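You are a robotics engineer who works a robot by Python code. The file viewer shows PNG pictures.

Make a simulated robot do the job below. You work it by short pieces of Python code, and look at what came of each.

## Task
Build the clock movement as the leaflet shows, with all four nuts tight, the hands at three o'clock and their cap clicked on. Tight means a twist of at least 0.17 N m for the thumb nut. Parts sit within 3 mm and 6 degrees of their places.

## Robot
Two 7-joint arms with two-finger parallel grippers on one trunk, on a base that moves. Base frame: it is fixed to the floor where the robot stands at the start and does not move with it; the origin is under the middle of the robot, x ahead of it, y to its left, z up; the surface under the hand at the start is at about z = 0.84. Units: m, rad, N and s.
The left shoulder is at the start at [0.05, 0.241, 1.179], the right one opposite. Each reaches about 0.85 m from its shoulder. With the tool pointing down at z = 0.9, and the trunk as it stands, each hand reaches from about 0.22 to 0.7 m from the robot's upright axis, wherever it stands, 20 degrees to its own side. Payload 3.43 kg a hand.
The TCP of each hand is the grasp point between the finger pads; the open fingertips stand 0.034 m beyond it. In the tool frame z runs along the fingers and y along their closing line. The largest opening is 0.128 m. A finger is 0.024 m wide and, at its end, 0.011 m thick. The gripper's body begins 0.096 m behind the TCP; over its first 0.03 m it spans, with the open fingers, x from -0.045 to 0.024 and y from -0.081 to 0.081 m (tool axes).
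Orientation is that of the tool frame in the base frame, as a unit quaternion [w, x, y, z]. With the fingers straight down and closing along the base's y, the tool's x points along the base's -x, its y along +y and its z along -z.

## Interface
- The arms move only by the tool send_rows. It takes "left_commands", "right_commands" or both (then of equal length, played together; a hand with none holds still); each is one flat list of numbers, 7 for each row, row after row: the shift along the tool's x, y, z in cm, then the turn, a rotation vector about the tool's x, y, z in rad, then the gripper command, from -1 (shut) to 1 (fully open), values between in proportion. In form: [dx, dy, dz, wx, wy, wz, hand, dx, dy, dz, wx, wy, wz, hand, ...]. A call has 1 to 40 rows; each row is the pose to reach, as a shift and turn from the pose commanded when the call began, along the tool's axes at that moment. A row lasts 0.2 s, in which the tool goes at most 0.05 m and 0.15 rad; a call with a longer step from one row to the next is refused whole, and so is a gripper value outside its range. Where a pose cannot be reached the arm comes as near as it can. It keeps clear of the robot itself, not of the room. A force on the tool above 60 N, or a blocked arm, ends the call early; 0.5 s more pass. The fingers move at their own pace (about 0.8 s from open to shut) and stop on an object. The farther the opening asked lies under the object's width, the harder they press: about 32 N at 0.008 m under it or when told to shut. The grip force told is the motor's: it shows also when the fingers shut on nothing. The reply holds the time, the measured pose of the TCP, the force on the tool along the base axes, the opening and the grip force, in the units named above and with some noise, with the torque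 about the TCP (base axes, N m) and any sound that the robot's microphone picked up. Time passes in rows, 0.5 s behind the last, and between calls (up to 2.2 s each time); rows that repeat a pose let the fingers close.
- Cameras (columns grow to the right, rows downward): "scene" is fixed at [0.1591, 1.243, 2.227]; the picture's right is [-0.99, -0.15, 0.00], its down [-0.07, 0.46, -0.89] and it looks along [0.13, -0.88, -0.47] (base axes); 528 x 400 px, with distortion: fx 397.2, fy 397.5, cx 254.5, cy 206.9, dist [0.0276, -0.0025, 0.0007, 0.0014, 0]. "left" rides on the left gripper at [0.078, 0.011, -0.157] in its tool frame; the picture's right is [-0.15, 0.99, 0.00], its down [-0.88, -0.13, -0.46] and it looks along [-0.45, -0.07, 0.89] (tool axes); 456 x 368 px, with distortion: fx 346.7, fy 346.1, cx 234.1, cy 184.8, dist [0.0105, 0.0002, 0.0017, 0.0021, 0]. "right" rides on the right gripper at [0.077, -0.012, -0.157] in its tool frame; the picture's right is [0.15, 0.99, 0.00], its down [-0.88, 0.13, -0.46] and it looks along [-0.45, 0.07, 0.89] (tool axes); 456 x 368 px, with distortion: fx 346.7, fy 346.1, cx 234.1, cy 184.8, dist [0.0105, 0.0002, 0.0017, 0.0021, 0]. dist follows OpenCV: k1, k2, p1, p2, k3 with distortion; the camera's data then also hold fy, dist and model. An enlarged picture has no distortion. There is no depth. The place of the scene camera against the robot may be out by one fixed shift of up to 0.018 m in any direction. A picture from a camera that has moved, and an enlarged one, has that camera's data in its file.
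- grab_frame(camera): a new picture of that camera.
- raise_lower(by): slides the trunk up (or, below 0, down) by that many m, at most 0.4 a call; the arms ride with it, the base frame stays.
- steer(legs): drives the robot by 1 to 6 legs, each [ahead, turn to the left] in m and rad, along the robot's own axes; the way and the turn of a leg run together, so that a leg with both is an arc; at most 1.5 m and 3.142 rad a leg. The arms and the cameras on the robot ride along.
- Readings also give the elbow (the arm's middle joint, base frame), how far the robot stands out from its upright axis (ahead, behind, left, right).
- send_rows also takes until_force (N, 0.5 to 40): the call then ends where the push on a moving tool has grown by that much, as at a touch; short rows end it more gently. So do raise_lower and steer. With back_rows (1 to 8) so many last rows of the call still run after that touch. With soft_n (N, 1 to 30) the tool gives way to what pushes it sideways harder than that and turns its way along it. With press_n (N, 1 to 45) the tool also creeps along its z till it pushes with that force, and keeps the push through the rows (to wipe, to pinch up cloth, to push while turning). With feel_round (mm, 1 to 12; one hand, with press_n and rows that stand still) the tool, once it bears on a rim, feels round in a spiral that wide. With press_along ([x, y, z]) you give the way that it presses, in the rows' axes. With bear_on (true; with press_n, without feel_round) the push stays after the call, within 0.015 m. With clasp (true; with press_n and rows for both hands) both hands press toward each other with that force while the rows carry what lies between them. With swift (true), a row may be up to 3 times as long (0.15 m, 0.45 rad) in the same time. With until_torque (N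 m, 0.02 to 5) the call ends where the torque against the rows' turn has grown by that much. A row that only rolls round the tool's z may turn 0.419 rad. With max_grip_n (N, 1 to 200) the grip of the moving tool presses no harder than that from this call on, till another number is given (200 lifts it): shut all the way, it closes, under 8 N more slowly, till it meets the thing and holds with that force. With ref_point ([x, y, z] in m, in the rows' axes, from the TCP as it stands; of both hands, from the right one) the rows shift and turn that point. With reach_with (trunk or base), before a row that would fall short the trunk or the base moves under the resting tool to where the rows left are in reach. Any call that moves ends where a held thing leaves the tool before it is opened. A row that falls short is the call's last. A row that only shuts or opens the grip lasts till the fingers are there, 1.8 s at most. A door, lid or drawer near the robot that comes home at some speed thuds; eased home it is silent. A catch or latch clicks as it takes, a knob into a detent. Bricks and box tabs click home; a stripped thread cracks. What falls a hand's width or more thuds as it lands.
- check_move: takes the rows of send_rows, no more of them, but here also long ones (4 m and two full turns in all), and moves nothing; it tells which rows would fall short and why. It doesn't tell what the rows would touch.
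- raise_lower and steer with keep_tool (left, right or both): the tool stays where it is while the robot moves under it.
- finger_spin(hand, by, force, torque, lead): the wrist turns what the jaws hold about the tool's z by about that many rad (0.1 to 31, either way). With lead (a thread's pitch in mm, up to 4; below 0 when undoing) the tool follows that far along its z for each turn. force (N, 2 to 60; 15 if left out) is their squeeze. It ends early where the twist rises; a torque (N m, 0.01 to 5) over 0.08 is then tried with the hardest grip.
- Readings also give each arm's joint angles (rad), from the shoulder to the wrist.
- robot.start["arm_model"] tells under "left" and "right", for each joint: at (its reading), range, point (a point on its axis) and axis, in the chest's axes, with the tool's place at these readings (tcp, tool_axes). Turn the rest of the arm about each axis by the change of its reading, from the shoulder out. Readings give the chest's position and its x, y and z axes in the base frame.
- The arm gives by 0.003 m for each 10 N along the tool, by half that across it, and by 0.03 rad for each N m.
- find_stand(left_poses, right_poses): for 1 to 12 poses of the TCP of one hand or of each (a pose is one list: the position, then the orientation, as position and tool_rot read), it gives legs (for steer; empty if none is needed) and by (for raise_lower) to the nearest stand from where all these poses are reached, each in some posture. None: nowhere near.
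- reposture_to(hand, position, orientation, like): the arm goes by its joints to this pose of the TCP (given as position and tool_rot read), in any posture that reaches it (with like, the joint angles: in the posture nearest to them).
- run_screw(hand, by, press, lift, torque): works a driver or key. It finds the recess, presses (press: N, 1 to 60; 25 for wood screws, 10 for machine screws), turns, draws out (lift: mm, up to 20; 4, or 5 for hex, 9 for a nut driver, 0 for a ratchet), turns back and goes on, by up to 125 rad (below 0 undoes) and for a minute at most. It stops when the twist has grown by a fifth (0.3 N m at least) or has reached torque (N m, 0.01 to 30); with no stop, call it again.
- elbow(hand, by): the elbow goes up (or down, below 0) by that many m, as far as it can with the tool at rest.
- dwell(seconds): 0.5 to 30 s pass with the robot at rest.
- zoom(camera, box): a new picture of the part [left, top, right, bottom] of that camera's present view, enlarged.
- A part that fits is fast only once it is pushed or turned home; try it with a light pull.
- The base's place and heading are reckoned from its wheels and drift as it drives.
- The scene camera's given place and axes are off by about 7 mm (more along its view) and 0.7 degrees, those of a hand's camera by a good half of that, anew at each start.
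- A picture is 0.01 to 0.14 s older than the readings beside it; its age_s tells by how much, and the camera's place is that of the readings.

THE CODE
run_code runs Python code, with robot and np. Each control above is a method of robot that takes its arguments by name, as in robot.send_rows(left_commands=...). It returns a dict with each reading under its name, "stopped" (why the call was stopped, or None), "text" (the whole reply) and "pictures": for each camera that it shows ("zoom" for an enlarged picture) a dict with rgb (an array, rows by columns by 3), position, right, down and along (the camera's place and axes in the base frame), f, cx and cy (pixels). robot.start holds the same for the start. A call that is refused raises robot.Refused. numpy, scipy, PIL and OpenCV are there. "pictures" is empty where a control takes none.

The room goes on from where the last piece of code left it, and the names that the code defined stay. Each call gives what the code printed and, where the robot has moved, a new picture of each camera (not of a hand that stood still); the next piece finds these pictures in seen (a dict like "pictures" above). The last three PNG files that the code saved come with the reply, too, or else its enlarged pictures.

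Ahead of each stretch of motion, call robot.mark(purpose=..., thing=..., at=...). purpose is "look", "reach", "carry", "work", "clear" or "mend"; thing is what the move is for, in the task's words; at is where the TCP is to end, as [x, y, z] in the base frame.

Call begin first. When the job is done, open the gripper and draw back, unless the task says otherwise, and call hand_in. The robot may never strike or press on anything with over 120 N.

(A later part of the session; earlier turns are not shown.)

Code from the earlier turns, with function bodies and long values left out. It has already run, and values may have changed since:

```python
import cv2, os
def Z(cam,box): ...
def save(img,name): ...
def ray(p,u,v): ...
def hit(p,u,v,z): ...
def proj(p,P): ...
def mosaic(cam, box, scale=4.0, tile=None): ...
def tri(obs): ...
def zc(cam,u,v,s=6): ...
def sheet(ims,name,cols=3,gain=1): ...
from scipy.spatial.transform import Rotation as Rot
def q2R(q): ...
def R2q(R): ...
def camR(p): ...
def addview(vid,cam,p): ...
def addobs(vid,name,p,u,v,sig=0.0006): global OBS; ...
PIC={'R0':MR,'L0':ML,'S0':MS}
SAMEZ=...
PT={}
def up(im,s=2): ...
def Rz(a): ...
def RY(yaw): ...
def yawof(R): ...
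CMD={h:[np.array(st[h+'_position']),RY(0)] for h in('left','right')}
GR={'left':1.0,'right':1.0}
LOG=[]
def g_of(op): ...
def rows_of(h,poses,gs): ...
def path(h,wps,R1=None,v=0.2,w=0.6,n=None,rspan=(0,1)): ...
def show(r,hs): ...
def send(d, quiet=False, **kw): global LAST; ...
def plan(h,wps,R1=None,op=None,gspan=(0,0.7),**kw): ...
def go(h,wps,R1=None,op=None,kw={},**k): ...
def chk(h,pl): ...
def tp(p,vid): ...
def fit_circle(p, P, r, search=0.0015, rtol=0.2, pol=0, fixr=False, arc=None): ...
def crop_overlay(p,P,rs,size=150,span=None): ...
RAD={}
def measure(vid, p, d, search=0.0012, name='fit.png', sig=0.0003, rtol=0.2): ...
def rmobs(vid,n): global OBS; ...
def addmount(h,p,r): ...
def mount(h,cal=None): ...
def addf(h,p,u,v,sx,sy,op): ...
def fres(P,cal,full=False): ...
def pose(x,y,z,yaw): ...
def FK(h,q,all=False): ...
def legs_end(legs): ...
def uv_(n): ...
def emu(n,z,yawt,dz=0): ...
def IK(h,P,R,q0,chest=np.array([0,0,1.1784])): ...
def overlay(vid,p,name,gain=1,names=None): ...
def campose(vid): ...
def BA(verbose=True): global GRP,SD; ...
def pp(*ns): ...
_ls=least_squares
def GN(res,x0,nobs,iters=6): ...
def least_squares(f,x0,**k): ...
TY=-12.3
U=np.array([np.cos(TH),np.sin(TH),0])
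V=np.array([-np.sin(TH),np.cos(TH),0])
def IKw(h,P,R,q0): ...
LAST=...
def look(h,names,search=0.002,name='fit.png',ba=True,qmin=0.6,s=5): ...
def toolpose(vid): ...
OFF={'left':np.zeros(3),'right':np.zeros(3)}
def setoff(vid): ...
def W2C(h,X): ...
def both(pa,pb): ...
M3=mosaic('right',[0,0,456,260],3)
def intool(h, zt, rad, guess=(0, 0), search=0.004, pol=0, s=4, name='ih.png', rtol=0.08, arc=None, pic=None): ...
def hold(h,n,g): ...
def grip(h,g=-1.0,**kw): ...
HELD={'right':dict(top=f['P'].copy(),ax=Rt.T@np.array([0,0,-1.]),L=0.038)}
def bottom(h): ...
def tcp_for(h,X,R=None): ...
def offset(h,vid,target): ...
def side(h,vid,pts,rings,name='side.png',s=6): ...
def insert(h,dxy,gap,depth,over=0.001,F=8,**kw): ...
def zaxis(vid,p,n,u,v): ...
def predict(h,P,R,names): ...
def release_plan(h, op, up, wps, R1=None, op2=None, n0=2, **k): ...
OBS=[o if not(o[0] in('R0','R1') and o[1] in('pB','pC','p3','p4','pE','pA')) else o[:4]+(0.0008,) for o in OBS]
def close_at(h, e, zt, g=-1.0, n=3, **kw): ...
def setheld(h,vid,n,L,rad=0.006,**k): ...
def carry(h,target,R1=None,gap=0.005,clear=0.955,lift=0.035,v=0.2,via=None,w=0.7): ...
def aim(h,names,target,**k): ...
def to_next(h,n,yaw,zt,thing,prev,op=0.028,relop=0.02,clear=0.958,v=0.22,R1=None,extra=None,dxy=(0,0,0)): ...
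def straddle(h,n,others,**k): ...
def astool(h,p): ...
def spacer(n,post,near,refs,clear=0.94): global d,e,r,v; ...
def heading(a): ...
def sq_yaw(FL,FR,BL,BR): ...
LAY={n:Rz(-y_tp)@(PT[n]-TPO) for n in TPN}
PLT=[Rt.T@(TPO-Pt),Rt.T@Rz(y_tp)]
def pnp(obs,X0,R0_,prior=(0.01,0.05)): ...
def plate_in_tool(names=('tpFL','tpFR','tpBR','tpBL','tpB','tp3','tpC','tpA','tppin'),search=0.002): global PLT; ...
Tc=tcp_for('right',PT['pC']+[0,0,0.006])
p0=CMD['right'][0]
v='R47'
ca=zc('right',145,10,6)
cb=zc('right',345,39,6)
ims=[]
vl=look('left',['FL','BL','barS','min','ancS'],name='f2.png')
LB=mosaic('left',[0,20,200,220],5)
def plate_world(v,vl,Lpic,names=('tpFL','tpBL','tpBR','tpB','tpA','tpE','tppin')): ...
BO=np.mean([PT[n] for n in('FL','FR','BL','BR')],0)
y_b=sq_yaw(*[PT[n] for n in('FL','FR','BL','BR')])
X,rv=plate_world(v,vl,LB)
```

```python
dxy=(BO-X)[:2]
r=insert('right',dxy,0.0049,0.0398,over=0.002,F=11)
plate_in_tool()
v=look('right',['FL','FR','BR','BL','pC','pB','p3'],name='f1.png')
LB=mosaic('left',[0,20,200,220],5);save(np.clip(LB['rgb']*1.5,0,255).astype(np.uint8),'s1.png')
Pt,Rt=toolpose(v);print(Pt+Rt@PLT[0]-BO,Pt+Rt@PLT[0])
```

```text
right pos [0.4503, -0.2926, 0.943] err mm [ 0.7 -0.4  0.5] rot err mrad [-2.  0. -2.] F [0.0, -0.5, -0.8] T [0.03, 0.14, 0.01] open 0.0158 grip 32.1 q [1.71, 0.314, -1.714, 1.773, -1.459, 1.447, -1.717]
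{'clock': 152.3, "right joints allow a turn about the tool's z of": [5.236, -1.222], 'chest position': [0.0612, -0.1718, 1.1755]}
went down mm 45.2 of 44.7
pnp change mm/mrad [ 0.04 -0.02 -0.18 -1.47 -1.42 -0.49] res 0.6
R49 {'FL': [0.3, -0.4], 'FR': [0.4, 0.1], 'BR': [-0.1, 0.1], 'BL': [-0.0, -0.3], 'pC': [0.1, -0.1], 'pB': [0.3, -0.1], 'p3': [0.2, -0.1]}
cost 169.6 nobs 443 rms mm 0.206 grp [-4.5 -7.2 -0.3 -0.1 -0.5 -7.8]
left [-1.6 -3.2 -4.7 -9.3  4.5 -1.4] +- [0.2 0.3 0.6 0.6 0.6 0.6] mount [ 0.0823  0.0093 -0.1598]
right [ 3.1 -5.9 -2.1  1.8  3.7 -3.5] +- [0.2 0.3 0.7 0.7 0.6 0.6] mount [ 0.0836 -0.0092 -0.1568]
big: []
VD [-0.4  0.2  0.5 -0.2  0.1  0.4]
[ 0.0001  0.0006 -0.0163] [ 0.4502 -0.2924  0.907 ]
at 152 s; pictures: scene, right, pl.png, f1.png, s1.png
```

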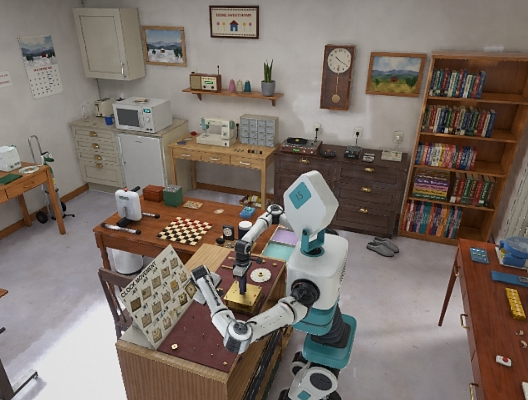

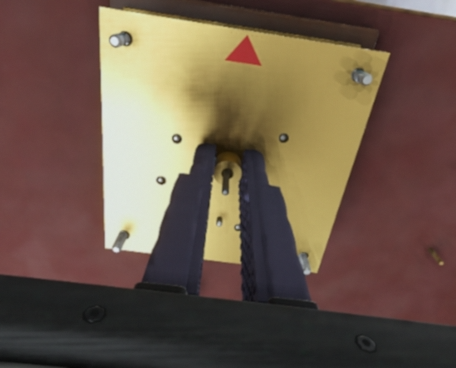

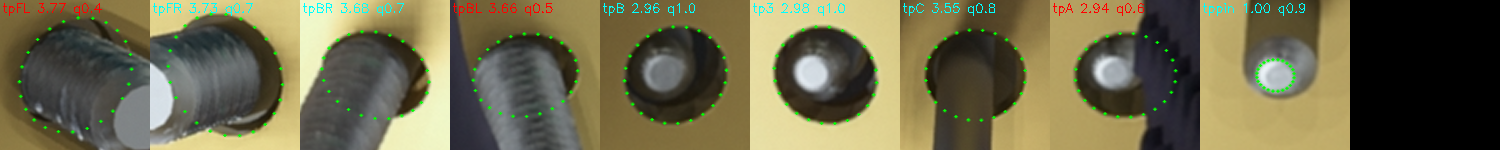

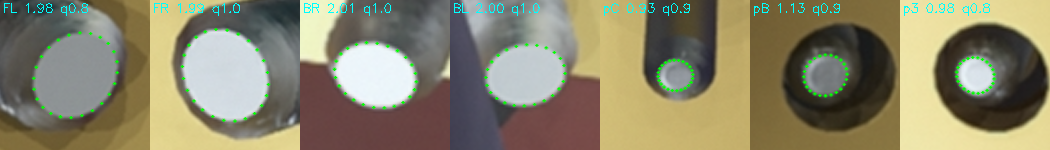

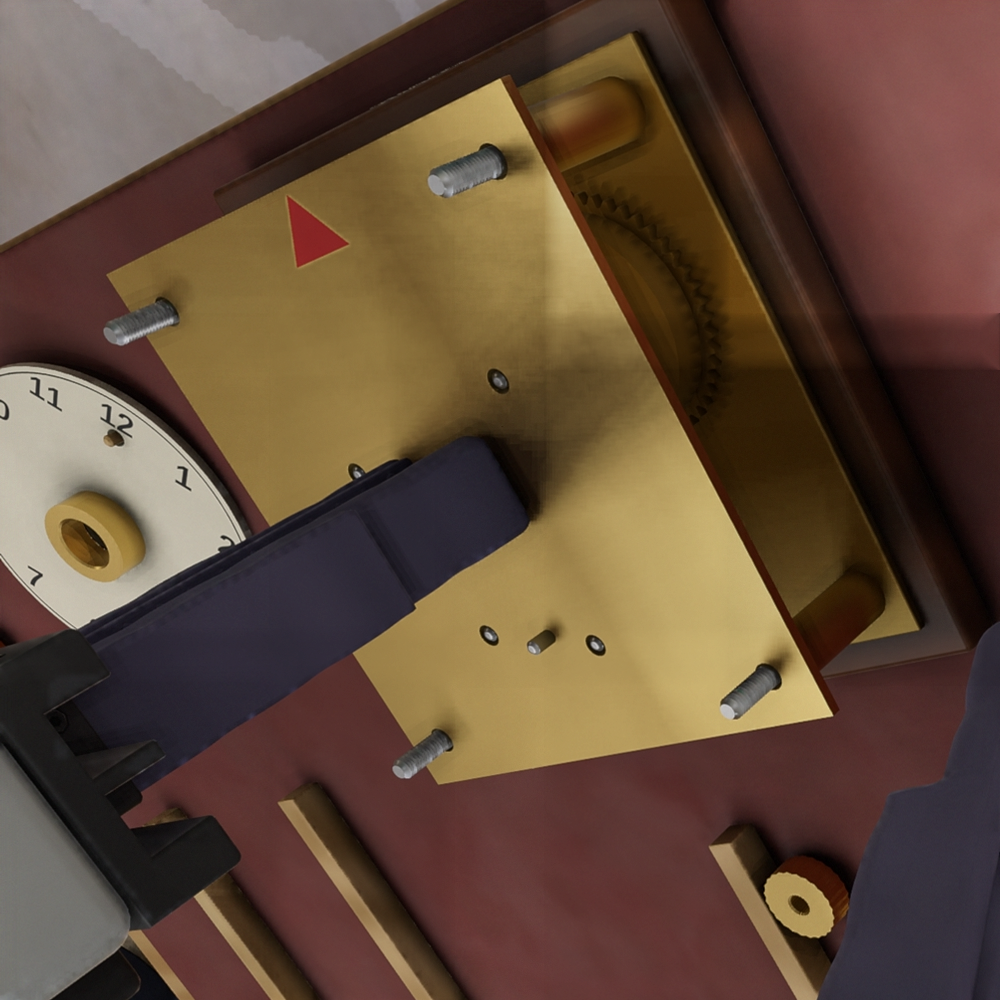

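```python
for n in('tpFL','tpFR','tpBL','tpBR','tpB','tp3','tp4','tpA','tpE','tppin','tpC'):
    PT['s'+n]=Pt+Rt@(PLT[0]+PLT[1]@LAY[n]);RAD['s'+n]=RAD[n]
SAMEZ.append(['stpB','stp3','stp4','stpA','stpE'])
OFF['right']=np.array([-0.0002,0.0,0.0]);pp('nutR1','nutR2','nutM','nutL')
r=to_next('right','nutR1',TY,0.025,'thumb nut','top plate',op=0.044,relop=0.026,clear=0.955,v=0.22)
v,e=straddle('right','nutR1',['nutR2','dial'])
z=zc('right',228,170,3);save(up(z['rgb']),'s1.png')
```

```text
nutR1 [ 0.3917 -0.6418  0.8604] [0.4 0.3 0.7]
nutR2 [ 0.322  -0.6191  0.8604] [0.4 0.3 0.7]
nutM [ 0.5983 -0.3464  0.8604] [0.3 0.2 0.7]
nutL [0.6976 0.0437 0.8604] [0.4 0.3 0.7]
right pos [0.392, -0.6406, 0.8859] err mm [0.1 1.2 0.5] rot err mrad [2. 2. 2.] F [0.5, 0.1, 0.4] T [-0.01, 0.05, -0.01] open 0.0438 grip 0.0 q [1.599, 1.22, -1.785, 1.805, -1.602, 1.386, -2.58]
{'clock': 157.2, "right joints allow a turn about the tool's z of": [5.585, -0.349], 'chest position': [0.0604, -0.1719, 1.177]}
R50 {'nutR1': [-1.6, -0.0], 'nutR2': [-1.2, -0.3]}
cost 171.2 nobs 445 rms mm 0.206 grp [-4.6 -7.2 -0.3 -0.1 -0.4 -7.8]
left [-1.6 -3.2 -4.8 -9.2  4.4 -1.3] +- [0.2 0.3 0.6 0.6 0.5 0.6] mount [ 0.0823  0.0093 -0.1599]
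right [ 3.1 -5.8 -2.2  1.8  3.6 -3.4] +- [0.2 0.3 0.7 0.7 0.6 0.6] mount [ 0.0836 -0.0093 -0.1568]
big: []
VD [ 0.8  0.1  0.9  0.  -0.6 -0.4]
part in tool mm [-0.41 -0.57 24.86] seen
at 157 s; pictures: scene, right, fit.png, s1.png
```

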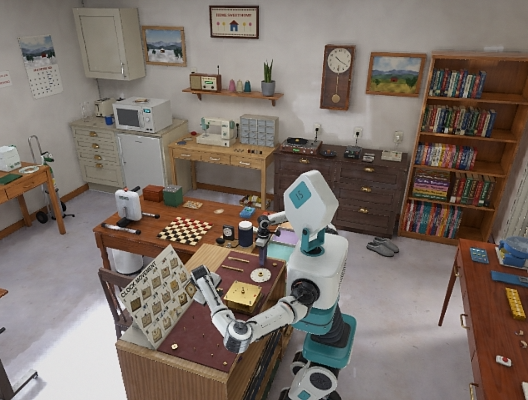

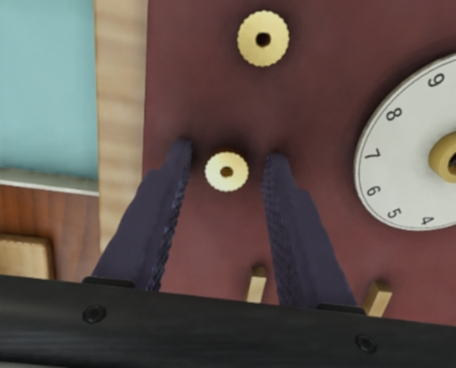

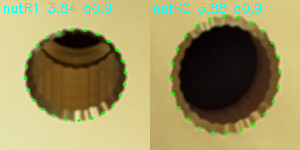

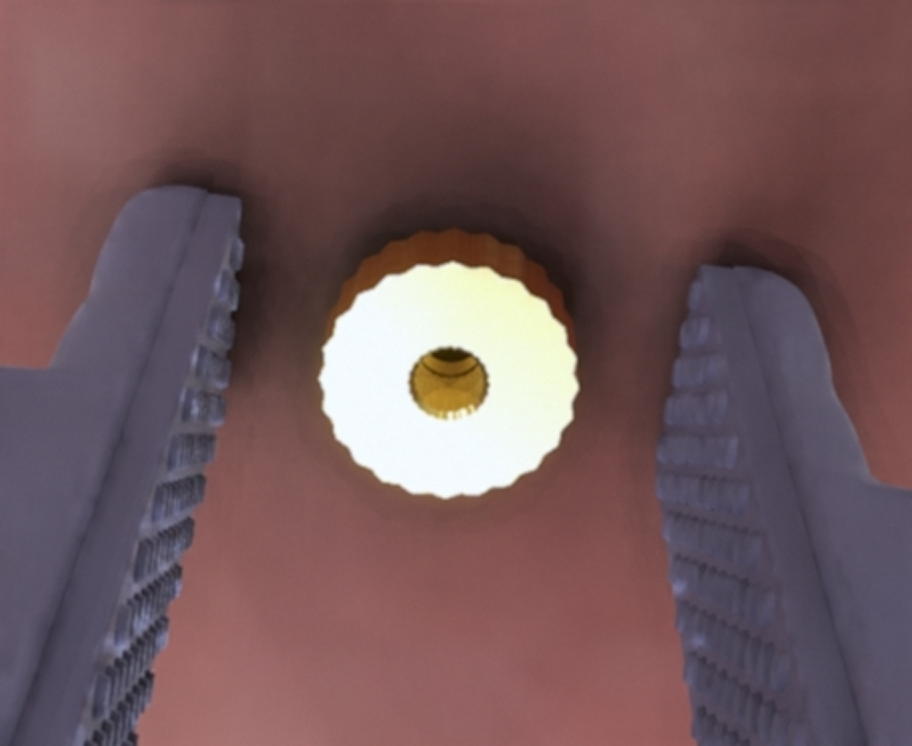

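```python
r=grip('right');f=setheld('right',v,'nutR1',0.0135,rad=0.0038,pol=-1)
robot.mark(purpose='carry',thing='thumb nut',at=tcp_for('right',PT['BR']).tolist())
r=carry('right',PT['BR'],clear=0.94,lift=0.025)
def aimn(h,names,target,**k):
    v=look(h,names,**k);H=HELD[h];f=intool(h,H['top'][2],H['rad'],guess=H['top'][:2],search=0.002,name=None,pol=-1);print('slip mm',((f['P']-H['top'])*1e3).round(2));H['top']=f['P'].copy()
    return v,offset(h,v,PT[target] if isinstance(target,str) else target)
v,d=aimn('right',['BL','pC','stppin','stpA','stpE','stp4','stp3','stpB','hour','nutM'],'BR')
vl=look('left',['FL','BL','FR','pC','min','stppin','stpA','stpE','stp4','stp3','stpB'],name='f2.png')
Pt,Rt=toolpose(v);b=Pt+Rt@bottom('right')
qs=side('left',vl,[b,PT['BR']],[(b+[0,0,0.0135],0.013),(b,0.005),(PT['BR'],0.002)])
```

```text
right pos [0.392, -0.6406, 0.8858] err mm [0.1 1.2 0.4] rot err mrad [2. 2. 2.] F [0.0, 0.2, 0.7] T [-0.01, 0.02, -0.01] open 0.0237 grip 32.1 q [1.599, 1.22, -1.785, 1.805, -1.602, 1.386, -2.58]
{'clock': 158.2, "right joints allow a turn about the tool's z of": [5.585, -0.349], 'chest position': [0.0604, -0.1719, 1.177]}
in tool mm [-0.42 -0.24 24.86] r 3.853 q 0.9
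right pos [0.4977, -0.3665, 0.9681] err mm [-0.  -0.8  0.8] rot err mrad [2. 2. 2.] F [0.1, 0.2, -0.1] T [0.02, 0.0, 0.03] open 0.0237 grip 32.4 q [1.709, 0.44, -1.667, 1.625, -1.445, 1.525, -1.988]
{'clock': 161.2, "right joints allow a turn about the tool's z of": [5.061, -0.873], 'chest position': [0.061, -0.1724, 1.1759]}
R51 {'BL': [-1.4, -0.5], 'pC': [-1.3, -0.2], 'stppin': [-1.1, -0.3], 'stpA': [-1.2, -0.5], 'stpE': [-1.2, -0.4], 'stp4': [-1.1, -0.4], 'stp3': [-1.1, -0.5], 'stpB': [-1.1, -0.6], 'hour': [-1.4, -0.3]}
cost 174.0 nobs 454 rms mm 0.204 grp [-4.6 -7.2 -0.3 -0.1 -0.5 -7.8]
left [-1.6 -3.2 -4.8 -9.3  4.4 -1.3] +- [0.2 0.3 0.6 0.6 0.5 0.6] mount [ 0.0823  0.0093 -0.1599]
right [ 3.1 -5.7 -2.3  1.9  3.6 -3.5] +- [0.2 0.3 0.7 0.6 0.6 0.6] mount [ 0.0836 -0.0093 -0.1568]
big: []
VD [ 1.1  0.1  0.5 -0.1 -0.2  0.5]
in tool mm [-0.44 -0.25 24.86] r 3.865 q 1.0
slip mm [-0.01 -0.01  0.  ]
target - part bottom mm [-0.9  -0.76 -6.29] tilt mrad [0.7 0. ]
L52 {'FL': [-0.6, -0.7], 'BL': [-0.3, -0.9], 'FR': [-0.7, -1.2], 'pC': [-0.4, -0.7], 'min': [-0.3, -0.4], 'stppin': [0.4, 0.3], 'stpA': [-0.5, -0.8], 'stpE': [-0.5, -0.9], 'stp4': [-0.5, -0.9], 'stp3': [-0.5, -0.9], 'stpB': [-0.4, -0.8]}
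cost 179.4 nobs 465 rms mm 0.202 grp [-4.7 -7.2 -0.3 -0.1 -0.5 -7.8]
left [-1.6 -3.2 -4.9 -9.3  4.4 -1.3] +- [0.2 0.3 0.6 0.6 0.5 0.5] mount [ 0.0823  0.0093 -0.1599]
right [ 3.1 -5.7 -2.3  1.9  3.6 -3.5] +- [0.2 0.3 0.6 0.6 0.6 0.6] mount [ 0.0836 -0.0093 -0.1569]
big: [('L52', 'stppin', [-0.1, -0.4])]
VD [ 0.1  0.  -0.4  0.3 -0.4  0.4]
at 161 s; pictures: scene, right, fit.png, f2.png, side.png
```

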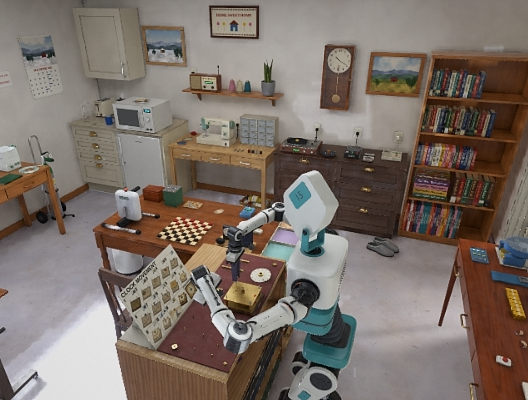

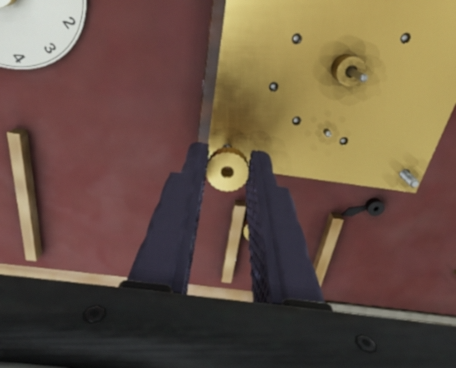

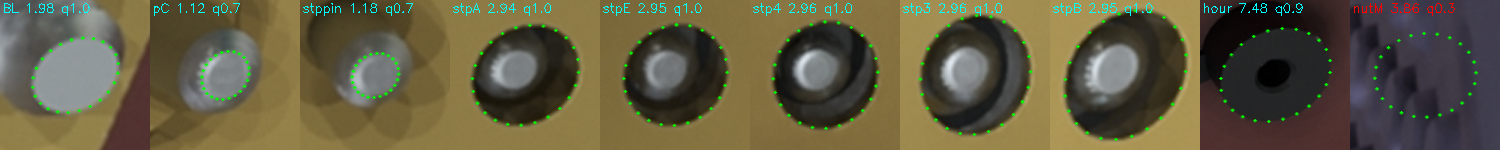

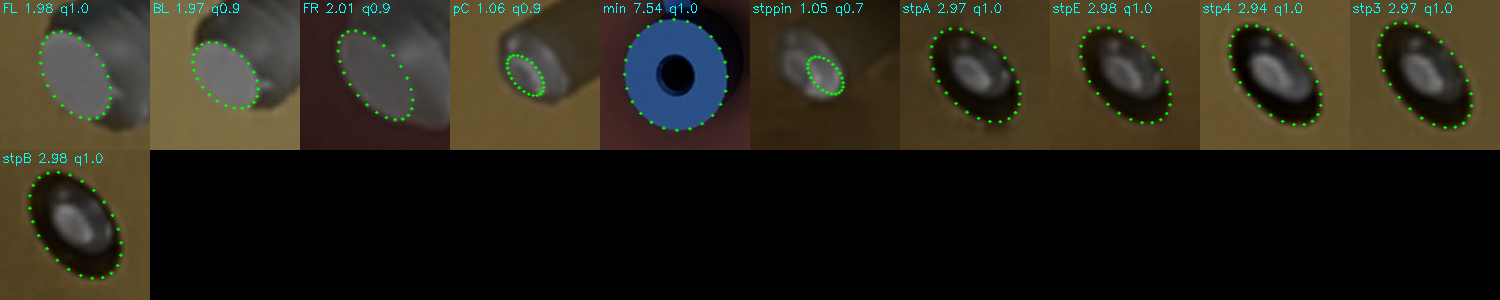

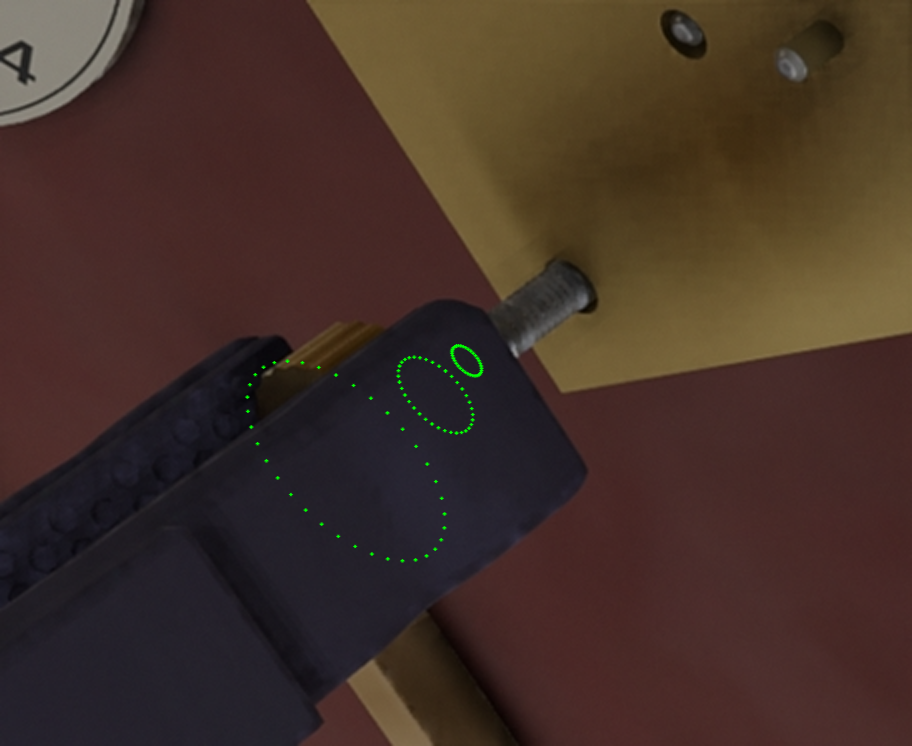

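```python
rmobs('L52','stppin')
def lower(h,dxy,gap,depth,F=3,step=0.001,**kw):
    p0,R=CMD[h];dd=np.array([dxy[0],dxy[1],0]);zs=[-gap*0.2,-gap*0.5,-gap*0.75];z=zs[-1]
    while z>-(gap+depth): z-=step;zs.append(z)
    poses=[(p0+dd*(0.6 if i==0 else 1)+[0,0,z],R) for i,z in enumerate(zs)];z0=LAST[h+'_position'][2]
    r=send({h:(poses,[GR[h]]*len(poses))},until_force=F,**kw)
    print('went down mm',round((z0-r[h+'_position'][2])*1e3,1),'gap',round(gap*1e3,1));return r
r=lower('right',d[:2],-d[2],0.016)
v,d=aimn('right',['BL','pC','stpA','stpE','stp4','stp3','stpB','hour'],'BR')
z=zc('right',228,165,4);save(up(z['rgb']),'s1.png')
```

```text
right pos [0.4975, -0.367, 0.9488] err mm [0. 0. 0.] rot err mrad [2. 2. 2.] F [0.1, 0.3, -0.3] T [-0.02, -0.06, 0.0] open 0.0236 grip 32.4 q [1.7, 0.44, -1.71, 1.63, -1.456, 1.48, -1.988]
{'stopped': "stopped in row 19 (right hand): the force on the tool changed by as much as was asked; the commanded pose now lies on the row's line, as far along as the tool got", 'clock': 165.5, "right joints allow a turn about the tool's z of": [5.061, -0.873], 'chest position': [0.0612, -0.1727, 1.1741], 'stopped in row 19 (right hand)': "the force on the tool changed by as much as was asked; the commanded pose now lies on the row's line, as far along as the tool got"}
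went down mm 19.3 gap 6.3
R53 {'BL': [-0.6, 0.3], 'pC': [-0.7, 0.4], 'stpA': [-0.6, 0.4], 'stpE': [-0.6, 0.3], 'stp4': [-0.6, 0.3], 'stp3': [-0.7, 0.3], 'stpB': [-0.7, 0.3], 'hour': [-0.5, 0.5]}
cost 178.9 nobs 472 rms mm 0.201 grp [-4.7 -7.2 -0.3 -0.1 -0.5 -7.9]
left [-1.6 -3.2 -4.9 -9.4  4.4 -1.3] +- [0.2 0.3 0.6 0.6 0.5 0.5] mount [ 0.0823  0.0093 -0.1599]
right [ 3.1 -5.6 -2.3  2.   3.7 -3.5] +- [0.2 0.3 0.6 0.6 0.6 0.6] mount [ 0.0836 -0.0093 -0.1569]
big: []
VD [ 0.7 -0.3 -0.1  0.1  0.5 -0.1]
in tool mm [-0.4  -0.16 24.86] r 3.855 q 1.0
slip mm [0.04 0.09 0.  ]
target - part bottom mm [ 0.02  0.31 13.5 ] tilt mrad [ 0.2 -1.3]
at 165 s; pictures: scene, right, fit.png, s1.png
```

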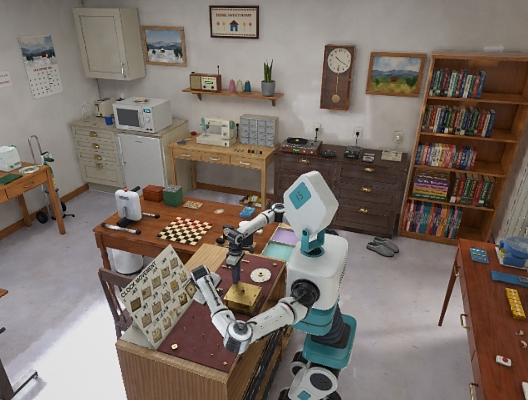

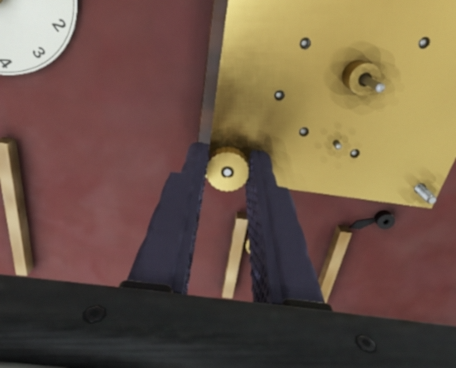

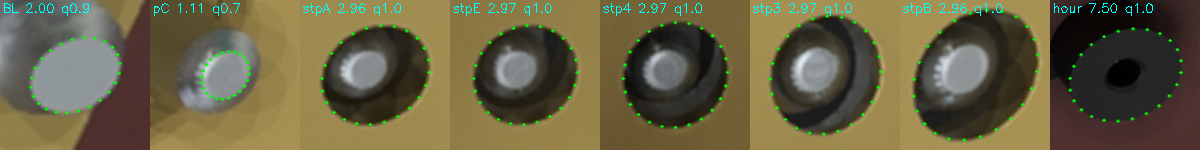

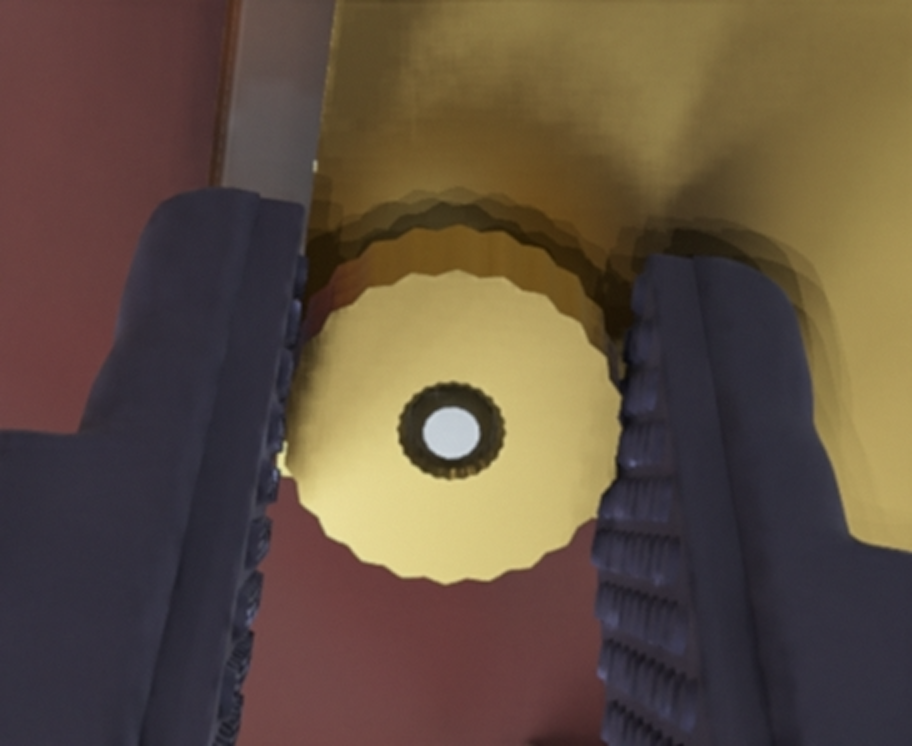

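```python
robot.mark(purpose='work',thing='thumb nut',at=(CMD['right'][0]-[0,0,0.003]).tolist())
r=robot.finger_spin(hand='right',by=28,force=15,torque=0.26,lead=1.0)
print(r['text'])
```

```text
clock: 232.5
left_position: [0.5298, -0.0391, 1.0588]
left_tool_rot: [0.001, 0.212, 0.953, -0.216]
left_force: [0.8, -0.3, -0.4]
left_mean force: [0.0, 0.2, -0.11]
left_ft_torque: [-0.04, 0.01, -0.01]
left_opening: 0.0227
left_grasp_force: 0.0
left_joint angles: [1.826, 1.154, -1.562, 1.859, 2.056, -1.473, 0.536]
left_elbow: [0.3637, 0.2845, 1.2114]
right_position: [0.4965, -0.3672, 0.9464]
right_tool_rot: [0.002, 0.957, -0.289, 0.006]
right_force: [-0.2, -0.3, 0.8]
right_mean force: [-0.2, 0.1, 0.25]
right_ft_torque: [0.0, 0.02, 0.0]
right_opening: 0.0381
right_grasp_force: 0.0
right_joint angles: [1.487, 0.442, -1.44, 1.641, -1.653, 1.67, 1.543]
right_elbow: [0.3051, -0.5936, 1.153]
trunk travel left (down, up): [-0.346, 0.055]
robot x, y, heading: [0.059, -0.1773, -0.233]
stands out: [0.566, 0.28, 0.579, 0.417]
chest position: [0.0612, -0.1727, 1.1741]
chest axes: [[0.9723, -0.2339, 0.0], [0.2339, 0.9723, 0.0], [0.0, 0.0, 1.0]]
fingers rolled: 19.146
strokes: 8
stopped: the twist at the wrist rose to the torque asked for
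at 233 s; pictures: scene, right
```

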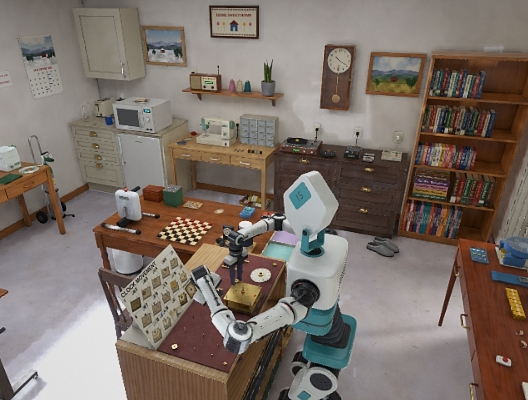

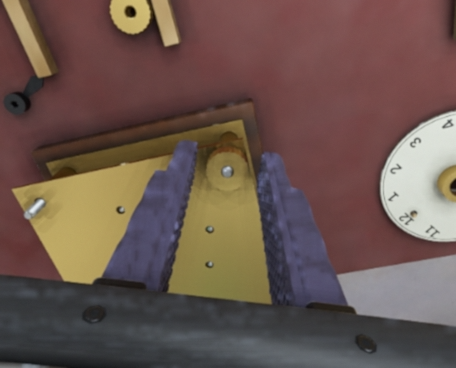

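```python
def sync(h,r):
    global LAST
    LAST=r;LOG.append({k:v for k,v in r.items() if k!='pictures'});R=q2R(r[h+'_tool_rot']);CMD[h]=[np.array(r[h+'_position']),R];GR[h]=g_of(r[h+'_opening']);print('yaw',yawof(R),'tilt',R[:2,2])
sync('right',r)
v=look('right',['BL','BR','stpA','stpE','stp4','stp3','hour','nutM'],name='f1.png')
z=zc('right',228,160,4);save(np.clip(up(z['rgb'])*1.3,0,255).astype(np.uint8),'s1.png')
save(np.clip(up(zc('left',84,170,8)['rgb'])*1.5,0,255).astype(np.uint8),'s2.png')
```

```text
yaw 146.39303449020213 tilt [ 0.0103 -0.0073]
R54 {'BL': [0.8, 1.0], 'BR': [0.8, 0.7], 'stpA': [0.7, 1.0], 'stp4': [0.7, 1.0], 'stp3': [0.7, 1.1], 'hour': [1.0, 1.1], 'nutM': [1.3, 0.8]}
cost 183.0 nobs 479 rms mm 0.2 grp [-4.7 -7.3 -0.3 -0.1 -0.5 -7.8]
left [-1.5 -3.1 -4.9 -9.4  4.4 -1.4] +- [0.2 0.3 0.6 0.6 0.5 0.5] mount [ 0.0823  0.0094 -0.1599]
right [ 3.1 -5.5 -2.2  1.8  3.9 -3.5] +- [0.2 0.3 0.6 0.6 0.5 0.6] mount [ 0.0836 -0.0093 -0.1567]
big: []
VD [-0.5 -0.5 -0.2 -0.6  0.6  0.1]
at 233 s; pictures: f1.png, s1.png, s2.png
```

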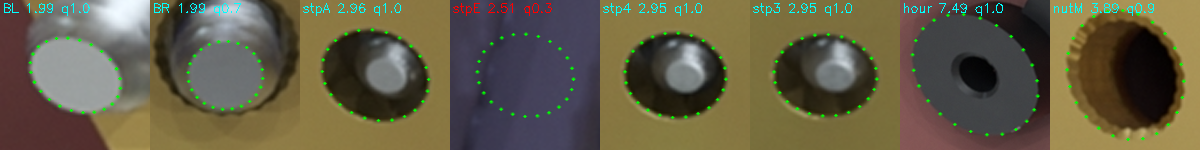

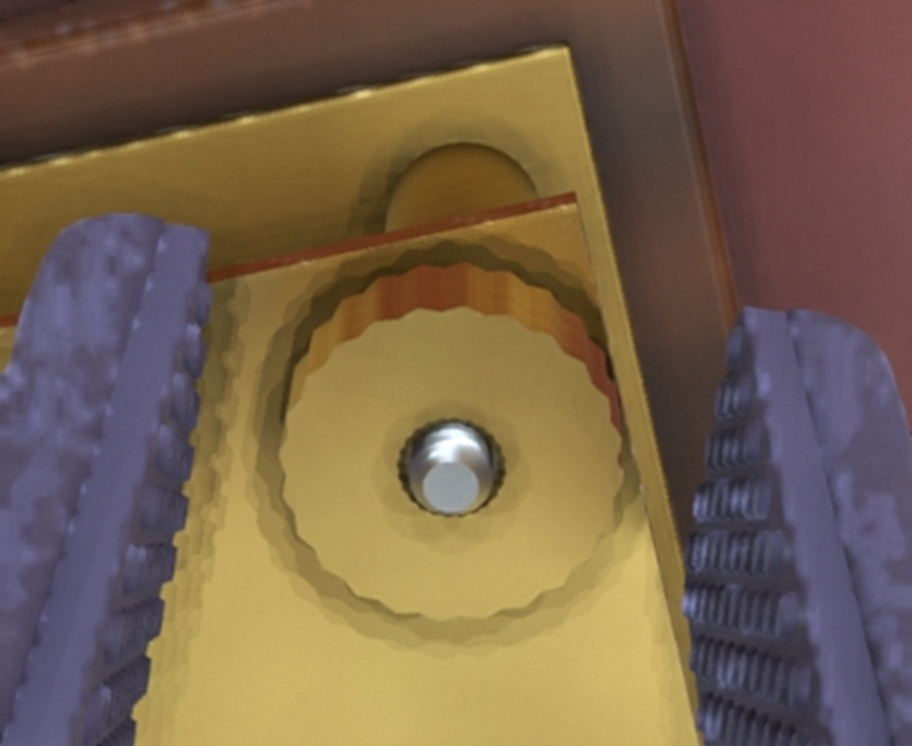

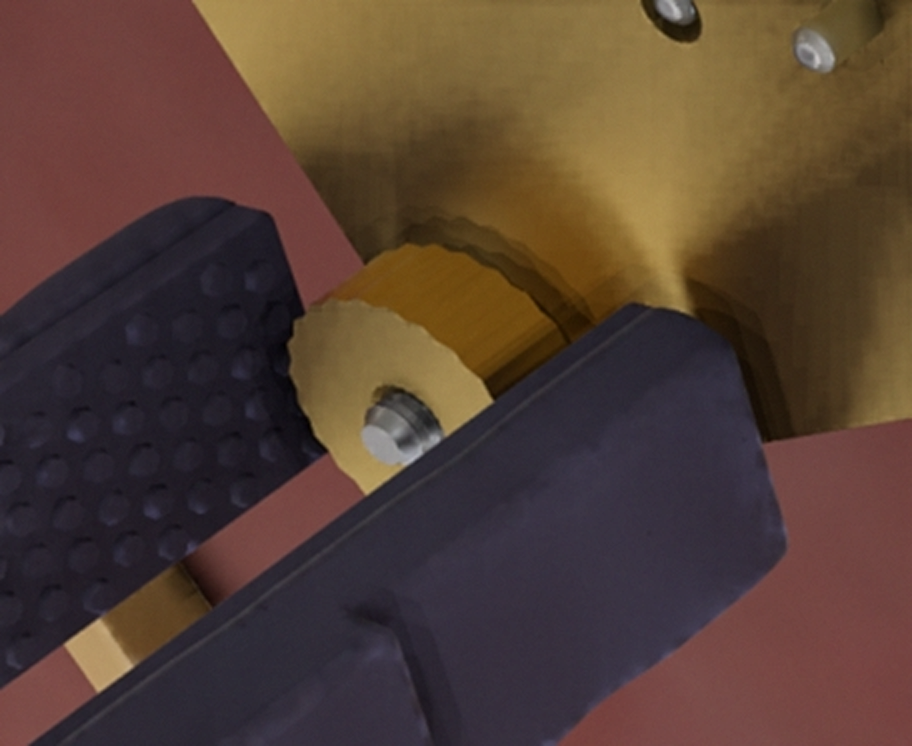

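```python
q=tp(M3,'R7')
for uv in((1066,252),(950,646),(1000,240)): P=hit(q,*uv,0.859)-PT['nutM'];print(P@U,P@V)
OFF['right']=np.array([0.0,0.0,0.0])
def to_next2(h,n,R1,zt,thing,op,clear,v=0.2,w=1.2,dxy=(0,0,0)):
    # fingers already open
    p0=CMD[h][0];G=W2C(h,PT[n]+[0,0,zt])+dxy;zc_=clear+0.034;upz=max(zc_-p0[2]-0.006,0.02)
    d=G-p0;d[2]=0;L=np.linalg.norm(d);d/=L
    a=p0+d*min(0.04,0.25*L);a[2]=p0[2]+upz+0.01;b=G-d*min(0.025,0.2*L);b[2]=max(G[2]+0.06,a[2]-0.02)
    pl=plan(h,[p0+[0,0,upz*0.5],p0+[0,0,upz],a,b,G+[0,0,0.035],G],R1,op=op,v=v,w=w,rspan=(0.1,0.85),gspan=(0.15,0.7))
    c=robot.check_move(**{h+'_commands':rows_of(h,*pl)})['text'];print(len(pl[0]),'rows')
    if 'every row' not in c: print(c);return None
    robot.mark(purpose='reach',thing=thing,at=G.tolist())
    return send({h:pl})
r=to_next2('right','nutM',RY(TY-90),0.025,'thumb nut',0.042,0.94,w=0.7)
v,e=straddle('right','nutM',['hour','BR','BL'])
```

```text
-0.023642557771043488 -0.01493122296746998
0.0653547463923106 -0.0141211855433502
-0.023904642084067392 -0.027971195369524072
25 rows
right pos [0.6001, -0.3453, 0.8845] err mm [ 1.4  1.  -0.8] rot err mrad [-1.  4. -4.] F [-0.6, -0.7, -0.4] T [0.01, 0.02, 0.01] open 0.0418 grip 0.1 q [1.445, 0.124, -1.529, 1.002, -1.691, 1.527, -0.709]
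{'clock': 237.8, "right joints allow a turn about the tool's z of": [3.665, -2.269], 'chest position': [0.0612, -0.1727, 1.1741]}
R55 {'nutM': [0.9, 1.9]}
cost 185.7 nobs 480 rms mm 0.2 grp [-4.7 -7.3 -0.3 -0.1 -0.5 -7.8]
left [-1.5 -3.1 -4.7 -9.4  4.5 -1.6] +- [0.2 0.3 0.6 0.6 0.5 0.5] mount [ 0.0822  0.0094 -0.1598]
right [ 3.1 -5.4 -2.   1.8  4.  -3.6] +- [0.2 0.3 0.6 0.6 0.5 0.6] mount [ 0.0835 -0.0093 -0.1567]
big: []
VD [-0.6 -1.2  0.6 -0.8  0.3 -0.1]
part in tool mm [-0.98 -0.73 25.18] seen
at 238 s; pictures: scene, right, fit.png
```

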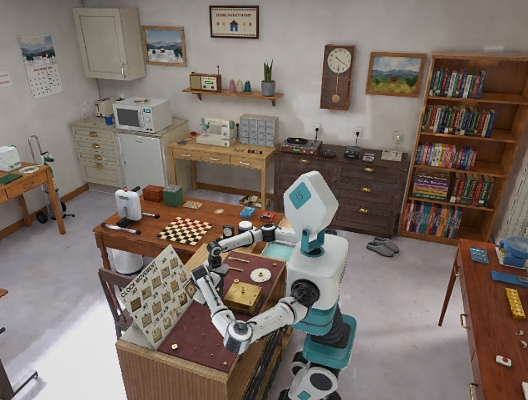

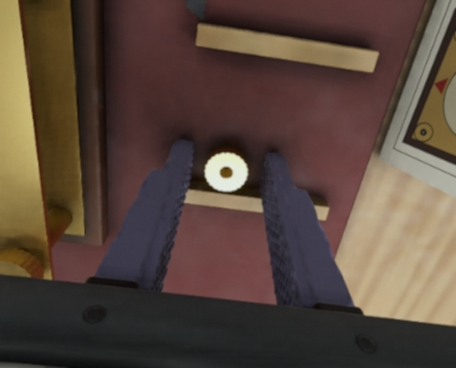

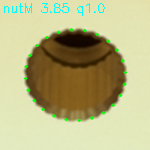

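```python
r=close_at('right',[e[0]*0.8,e[1]*0.6,e[2]],e[2]);f=setheld('right',v,'nutM',0.0135,rad=0.0038,pol=-1)
R1=RY(-60)
robot.mark(purpose='carry',thing='thumb nut',at=tcp_for('right',PT['BL'],R1).tolist())
r=carry('right',PT['BL'],R1,clear=0.935,lift=0.03,v=0.15)
v,d=aimn('right',['BR','pC','stpA','stpE','stp4','stp3','stpB','hour','FL'],'BL')
```

```text
right pos [0.5997, -0.3461, 0.8852] err mm [ 1.6  0.9 -0.1] rot err mrad [-1.  4. -4.] F [0.1, 0.4, -0.3] T [0.02, 0.02, 0.03] open 0.0237 grip 32.3 q [1.445, 0.126, -1.529, 1.002, -1.691, 1.527, -0.71]
{'clock': 239.2, "right joints allow a turn about the tool's z of": [3.665, -2.269], 'chest position': [0.0612, -0.1727, 1.1741]}
in tool mm [-0.85 -0.06 25.18] r 3.881 q 1.0
right pos [0.5242, -0.2441, 0.9652] err mm [ 0.4  0.5 -1. ] rot err mrad [ 2. -1. -3.] F [0.0, 0.0, -1.4] T [-0.06, 0.03, -0.01] open 0.0237 grip 31.5 q [1.567, 0.065, -1.477, 1.344, -1.597, 1.66, -1.052]
{'clock': 241.7, "right joints allow a turn about the tool's z of": [4.014, -1.92], 'chest position': [0.0613, -0.1727, 1.1741]}
R56 {'BR': [-1.3, 0.6], 'pC': [-1.1, 0.6], 'stpA': [-1.4, 0.5], 'stpE': [-1.3, 0.6], 'stp4': [-1.3, 0.6], 'stp3': [-1.3, 0.6], 'stpB': [-1.3, 0.5], 'hour': [-1.4, 0.6]}
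cost 189.4 nobs 488 rms mm 0.198 grp [-4.7 -7.3 -0.3 -0.1 -0.5 -7.8]
left [-1.5 -3.1 -4.7 -9.3  4.5 -1.6] +- [0.2 0.3 0.6 0.6 0.5 0.5] mount [ 0.0822  0.0094 -0.1598]
right [ 3.1 -5.4 -2.   1.8  4.1 -3.7] +- [0.2 0.3 0.6 0.5 0.5 0.6] mount [ 0.0835 -0.0093 -0.1567]
big: []
VD [ 0.9 -0.4  0.1 -0.4 -1.   0.5]
in tool mm [-0.82 -0.07 25.18] r 3.898 q 1.0
slip mm [ 0.03 -0.01  0.  ]
target - part bottom mm [-0.9  -0.86 -4.77] tilt mrad [3.7 3.4]
at 242 s; pictures: scene, right, fit.png
```

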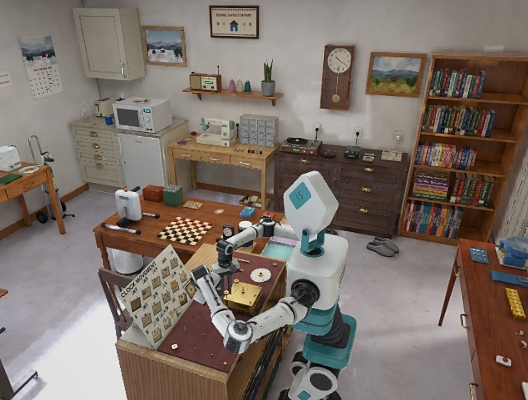

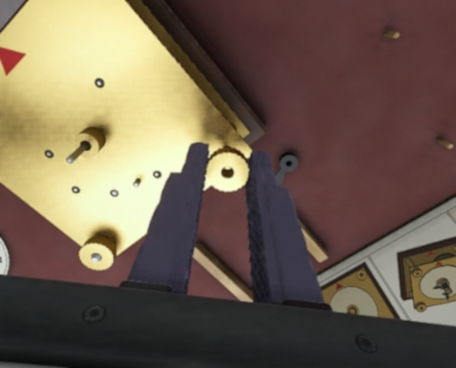

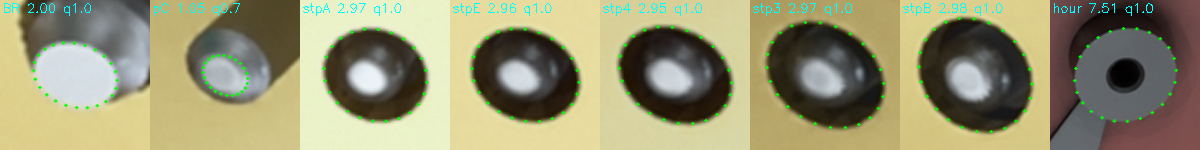

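```python
def lower2(h,dxy,gap,F=3):
    p0,R=CMD[h];dd=np.array([dxy[0],dxy[1],0]);zs=[-gap*0.2,-gap*0.5,-gap*0.85];z=zs[-1]
    while z>-(gap+0.010): z-=0.002;zs.append(z)
    while z>-(gap+0.0155): z-=0.001;zs.append(z)
    poses=[(p0+dd*(0.6 if i==0 else 1)+[0,0,z],R) for i,z in enumerate(zs)];z0=LAST[h+'_position'][2]
    r=send({h:(poses,[GR[h]]*len(poses))},until_force=F)
    print('went down mm',round((z0-r[h+'_position'][2])*1e3,1),'gap',round(gap*1e3,1));return r
r=lower2('right',d[:2],-d[2])
v,d=aimn('right',['BR','stpA','stpE','stp4','stp3','stpB','hour'],'BL')
```

```text
right pos [0.5235, -0.2456, 0.9471] err mm [0. 0. 0.] rot err mrad [-0.  0. -3.] F [-1.2, -0.1, -1.0] T [0.0, 0.03, -0.01] open 0.0237 grip 32.0 q [1.538, 0.072, -1.497, 1.349, -1.62, 1.632, -1.052]
{'stopped': "stopped in row 12 (right hand): the force on the tool changed by as much as was asked; the commanded pose now lies on the row's line, as far along as the tool got", 'clock': 244.7, "right joints allow a turn about the tool's z of": [4.014, -1.92], 'chest position': [0.0611, -0.1728, 1.1741], 'stopped in row 12 (right hand)': "the force on the tool changed by as much as was asked; the commanded pose now lies on the row's line, as far along as the tool got"}
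went down mm 18.1 gap 4.8
R57 {'BR': [-0.6, -0.2], 'stpA': [-0.4, 0.4], 'stpE': [-0.6, 0.3], 'stp4': [-0.8, 0.2], 'stp3': [-0.9, 0.3], 'stpB': [-0.7, 0.7], 'hour': [-0.1, 0.6]}
cost 193.0 nobs 495 rms mm 0.197 grp [-4.8 -7.3 -0.3 -0.1 -0.5 -7.9]
left [-1.5 -3.1 -4.7 -9.2  4.6 -1.7] +- [0.2 0.3 0.6 0.5 0.5 0.5] mount [ 0.0822  0.0094 -0.1598]
right [ 3.  -5.3 -1.9  1.9  4.3 -3.8] +- [0.1 0.3 0.6 0.5 0.5 0.6] mount [ 0.0834 -0.0093 -0.1567]
big: []
VD [ 0.4 -1.  -0.9  0.2 -0.1  1.4]
in tool mm [-0.84 -0.07 25.18] r 3.878 q 1.0
slip mm [-0.02  0.    0.  ]
target - part bottom mm [-0.3   0.46 14.8 ] tilt mrad [0.3 2.6]
at 245 s; pictures: scene, right, fit.png
```

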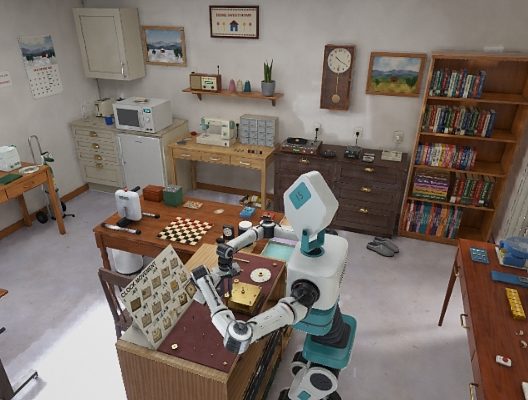

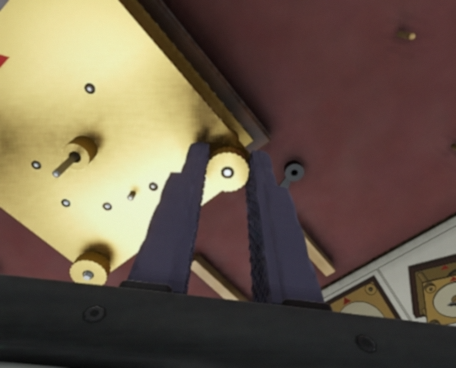

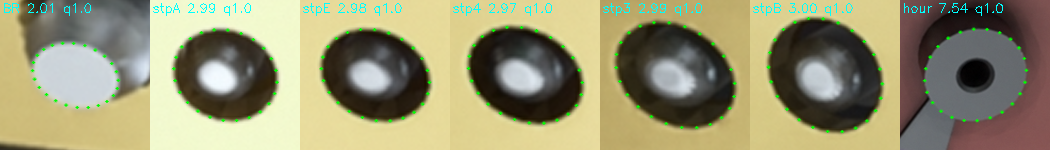

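```python
def spin(h):
    robot.mark(purpose='work',thing='thumb nut',at=(CMD[h][0]-[0,0,0.003]).tolist())
    r=robot.finger_spin(hand=h,by=28,force=15,torque=0.26,lead=1.0)
    print({k:v for k,v in r.items() if k not in('pictures','text') and (k.startswith(h) or not k.startswith(('left','right')))});sync(h,r);return r
r=spin('right')
v=look('right',['BL','BR','FL','FR','stpA','stpE','stp4','stp3','stpB','hour'],name='f1.png')
z=zc('right',228,160,4);save(np.clip(up(z['rgb'])*1.3,0,255).astype(np.uint8),'s1.png')
```

```text
{'stopped': None, 'clock': 304.6, 'right_position': [0.5235, -0.2453, 0.9425], 'right_tool_rot': [0.002, -0.704, 0.71, -0.002], 'right_force': [0.2, 0.0, 1.3], 'right_mean force': [-0.12, -0.22, -0.01], 'right_ft_torque': [0.0, 0.02, 0.01], 'right_opening': 0.0377, 'right_grasp_force': 0.0, 'right_joint angles': [1.555, 0.075, -1.532, 1.358, -1.599, 1.6, 2.625], 'right_elbow': [0.3539, -0.4932, 1.1716], 'trunk travel left (down, up)': [-0.346, 0.055], 'robot x, y, heading': [0.059, -0.1773, -0.233], 'stands out': [0.535, 0.28, 0.579, 0.301], 'chest position': [0.0612, -0.1727, 1.1741], 'chest axes': [[0.9723, -0.2339, 0.0], [0.2339, 0.9723, 0.0], [0.0, 0.0, 1.0]], 'fingers rolled': 19.373, 'strokes': 7}
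yaw 89.51376257012382 tilt [ 0.0057 -0.    ]
R58 {'BL': [-0.2, -0.6], 'FL': [-0.9, -0.5], 'stpA': [-0.3, -0.8], 'stpE': [-0.4, -1.0], 'stp4': [-0.6, -1.0], 'stp3': [-0.7, -0.9], 'stpB': [-0.7, -0.6], 'hour': [-0.0, -0.7]}
cost 195.7 nobs 503 rms mm 0.196 grp [-4.8 -7.3 -0.3 -0.1 -0.5 -7.8]
left [-1.5 -3.1 -4.6 -9.2  4.6 -1.8] +- [0.2 0.3 0.6 0.5 0.5 0.5] mount [ 0.0821  0.0093 -0.1598]
right [ 3.  -5.3 -1.7  1.9  4.2 -3.8] +- [0.1 0.3 0.6 0.5 0.5 0.6] mount [ 0.0834 -0.0093 -0.1567]
big: []
VD [ 0.1  0.8 -0.8  0.1 -0.5 -0.1]
at 305 s; pictures: scene, right, f1.png, s1.png
```

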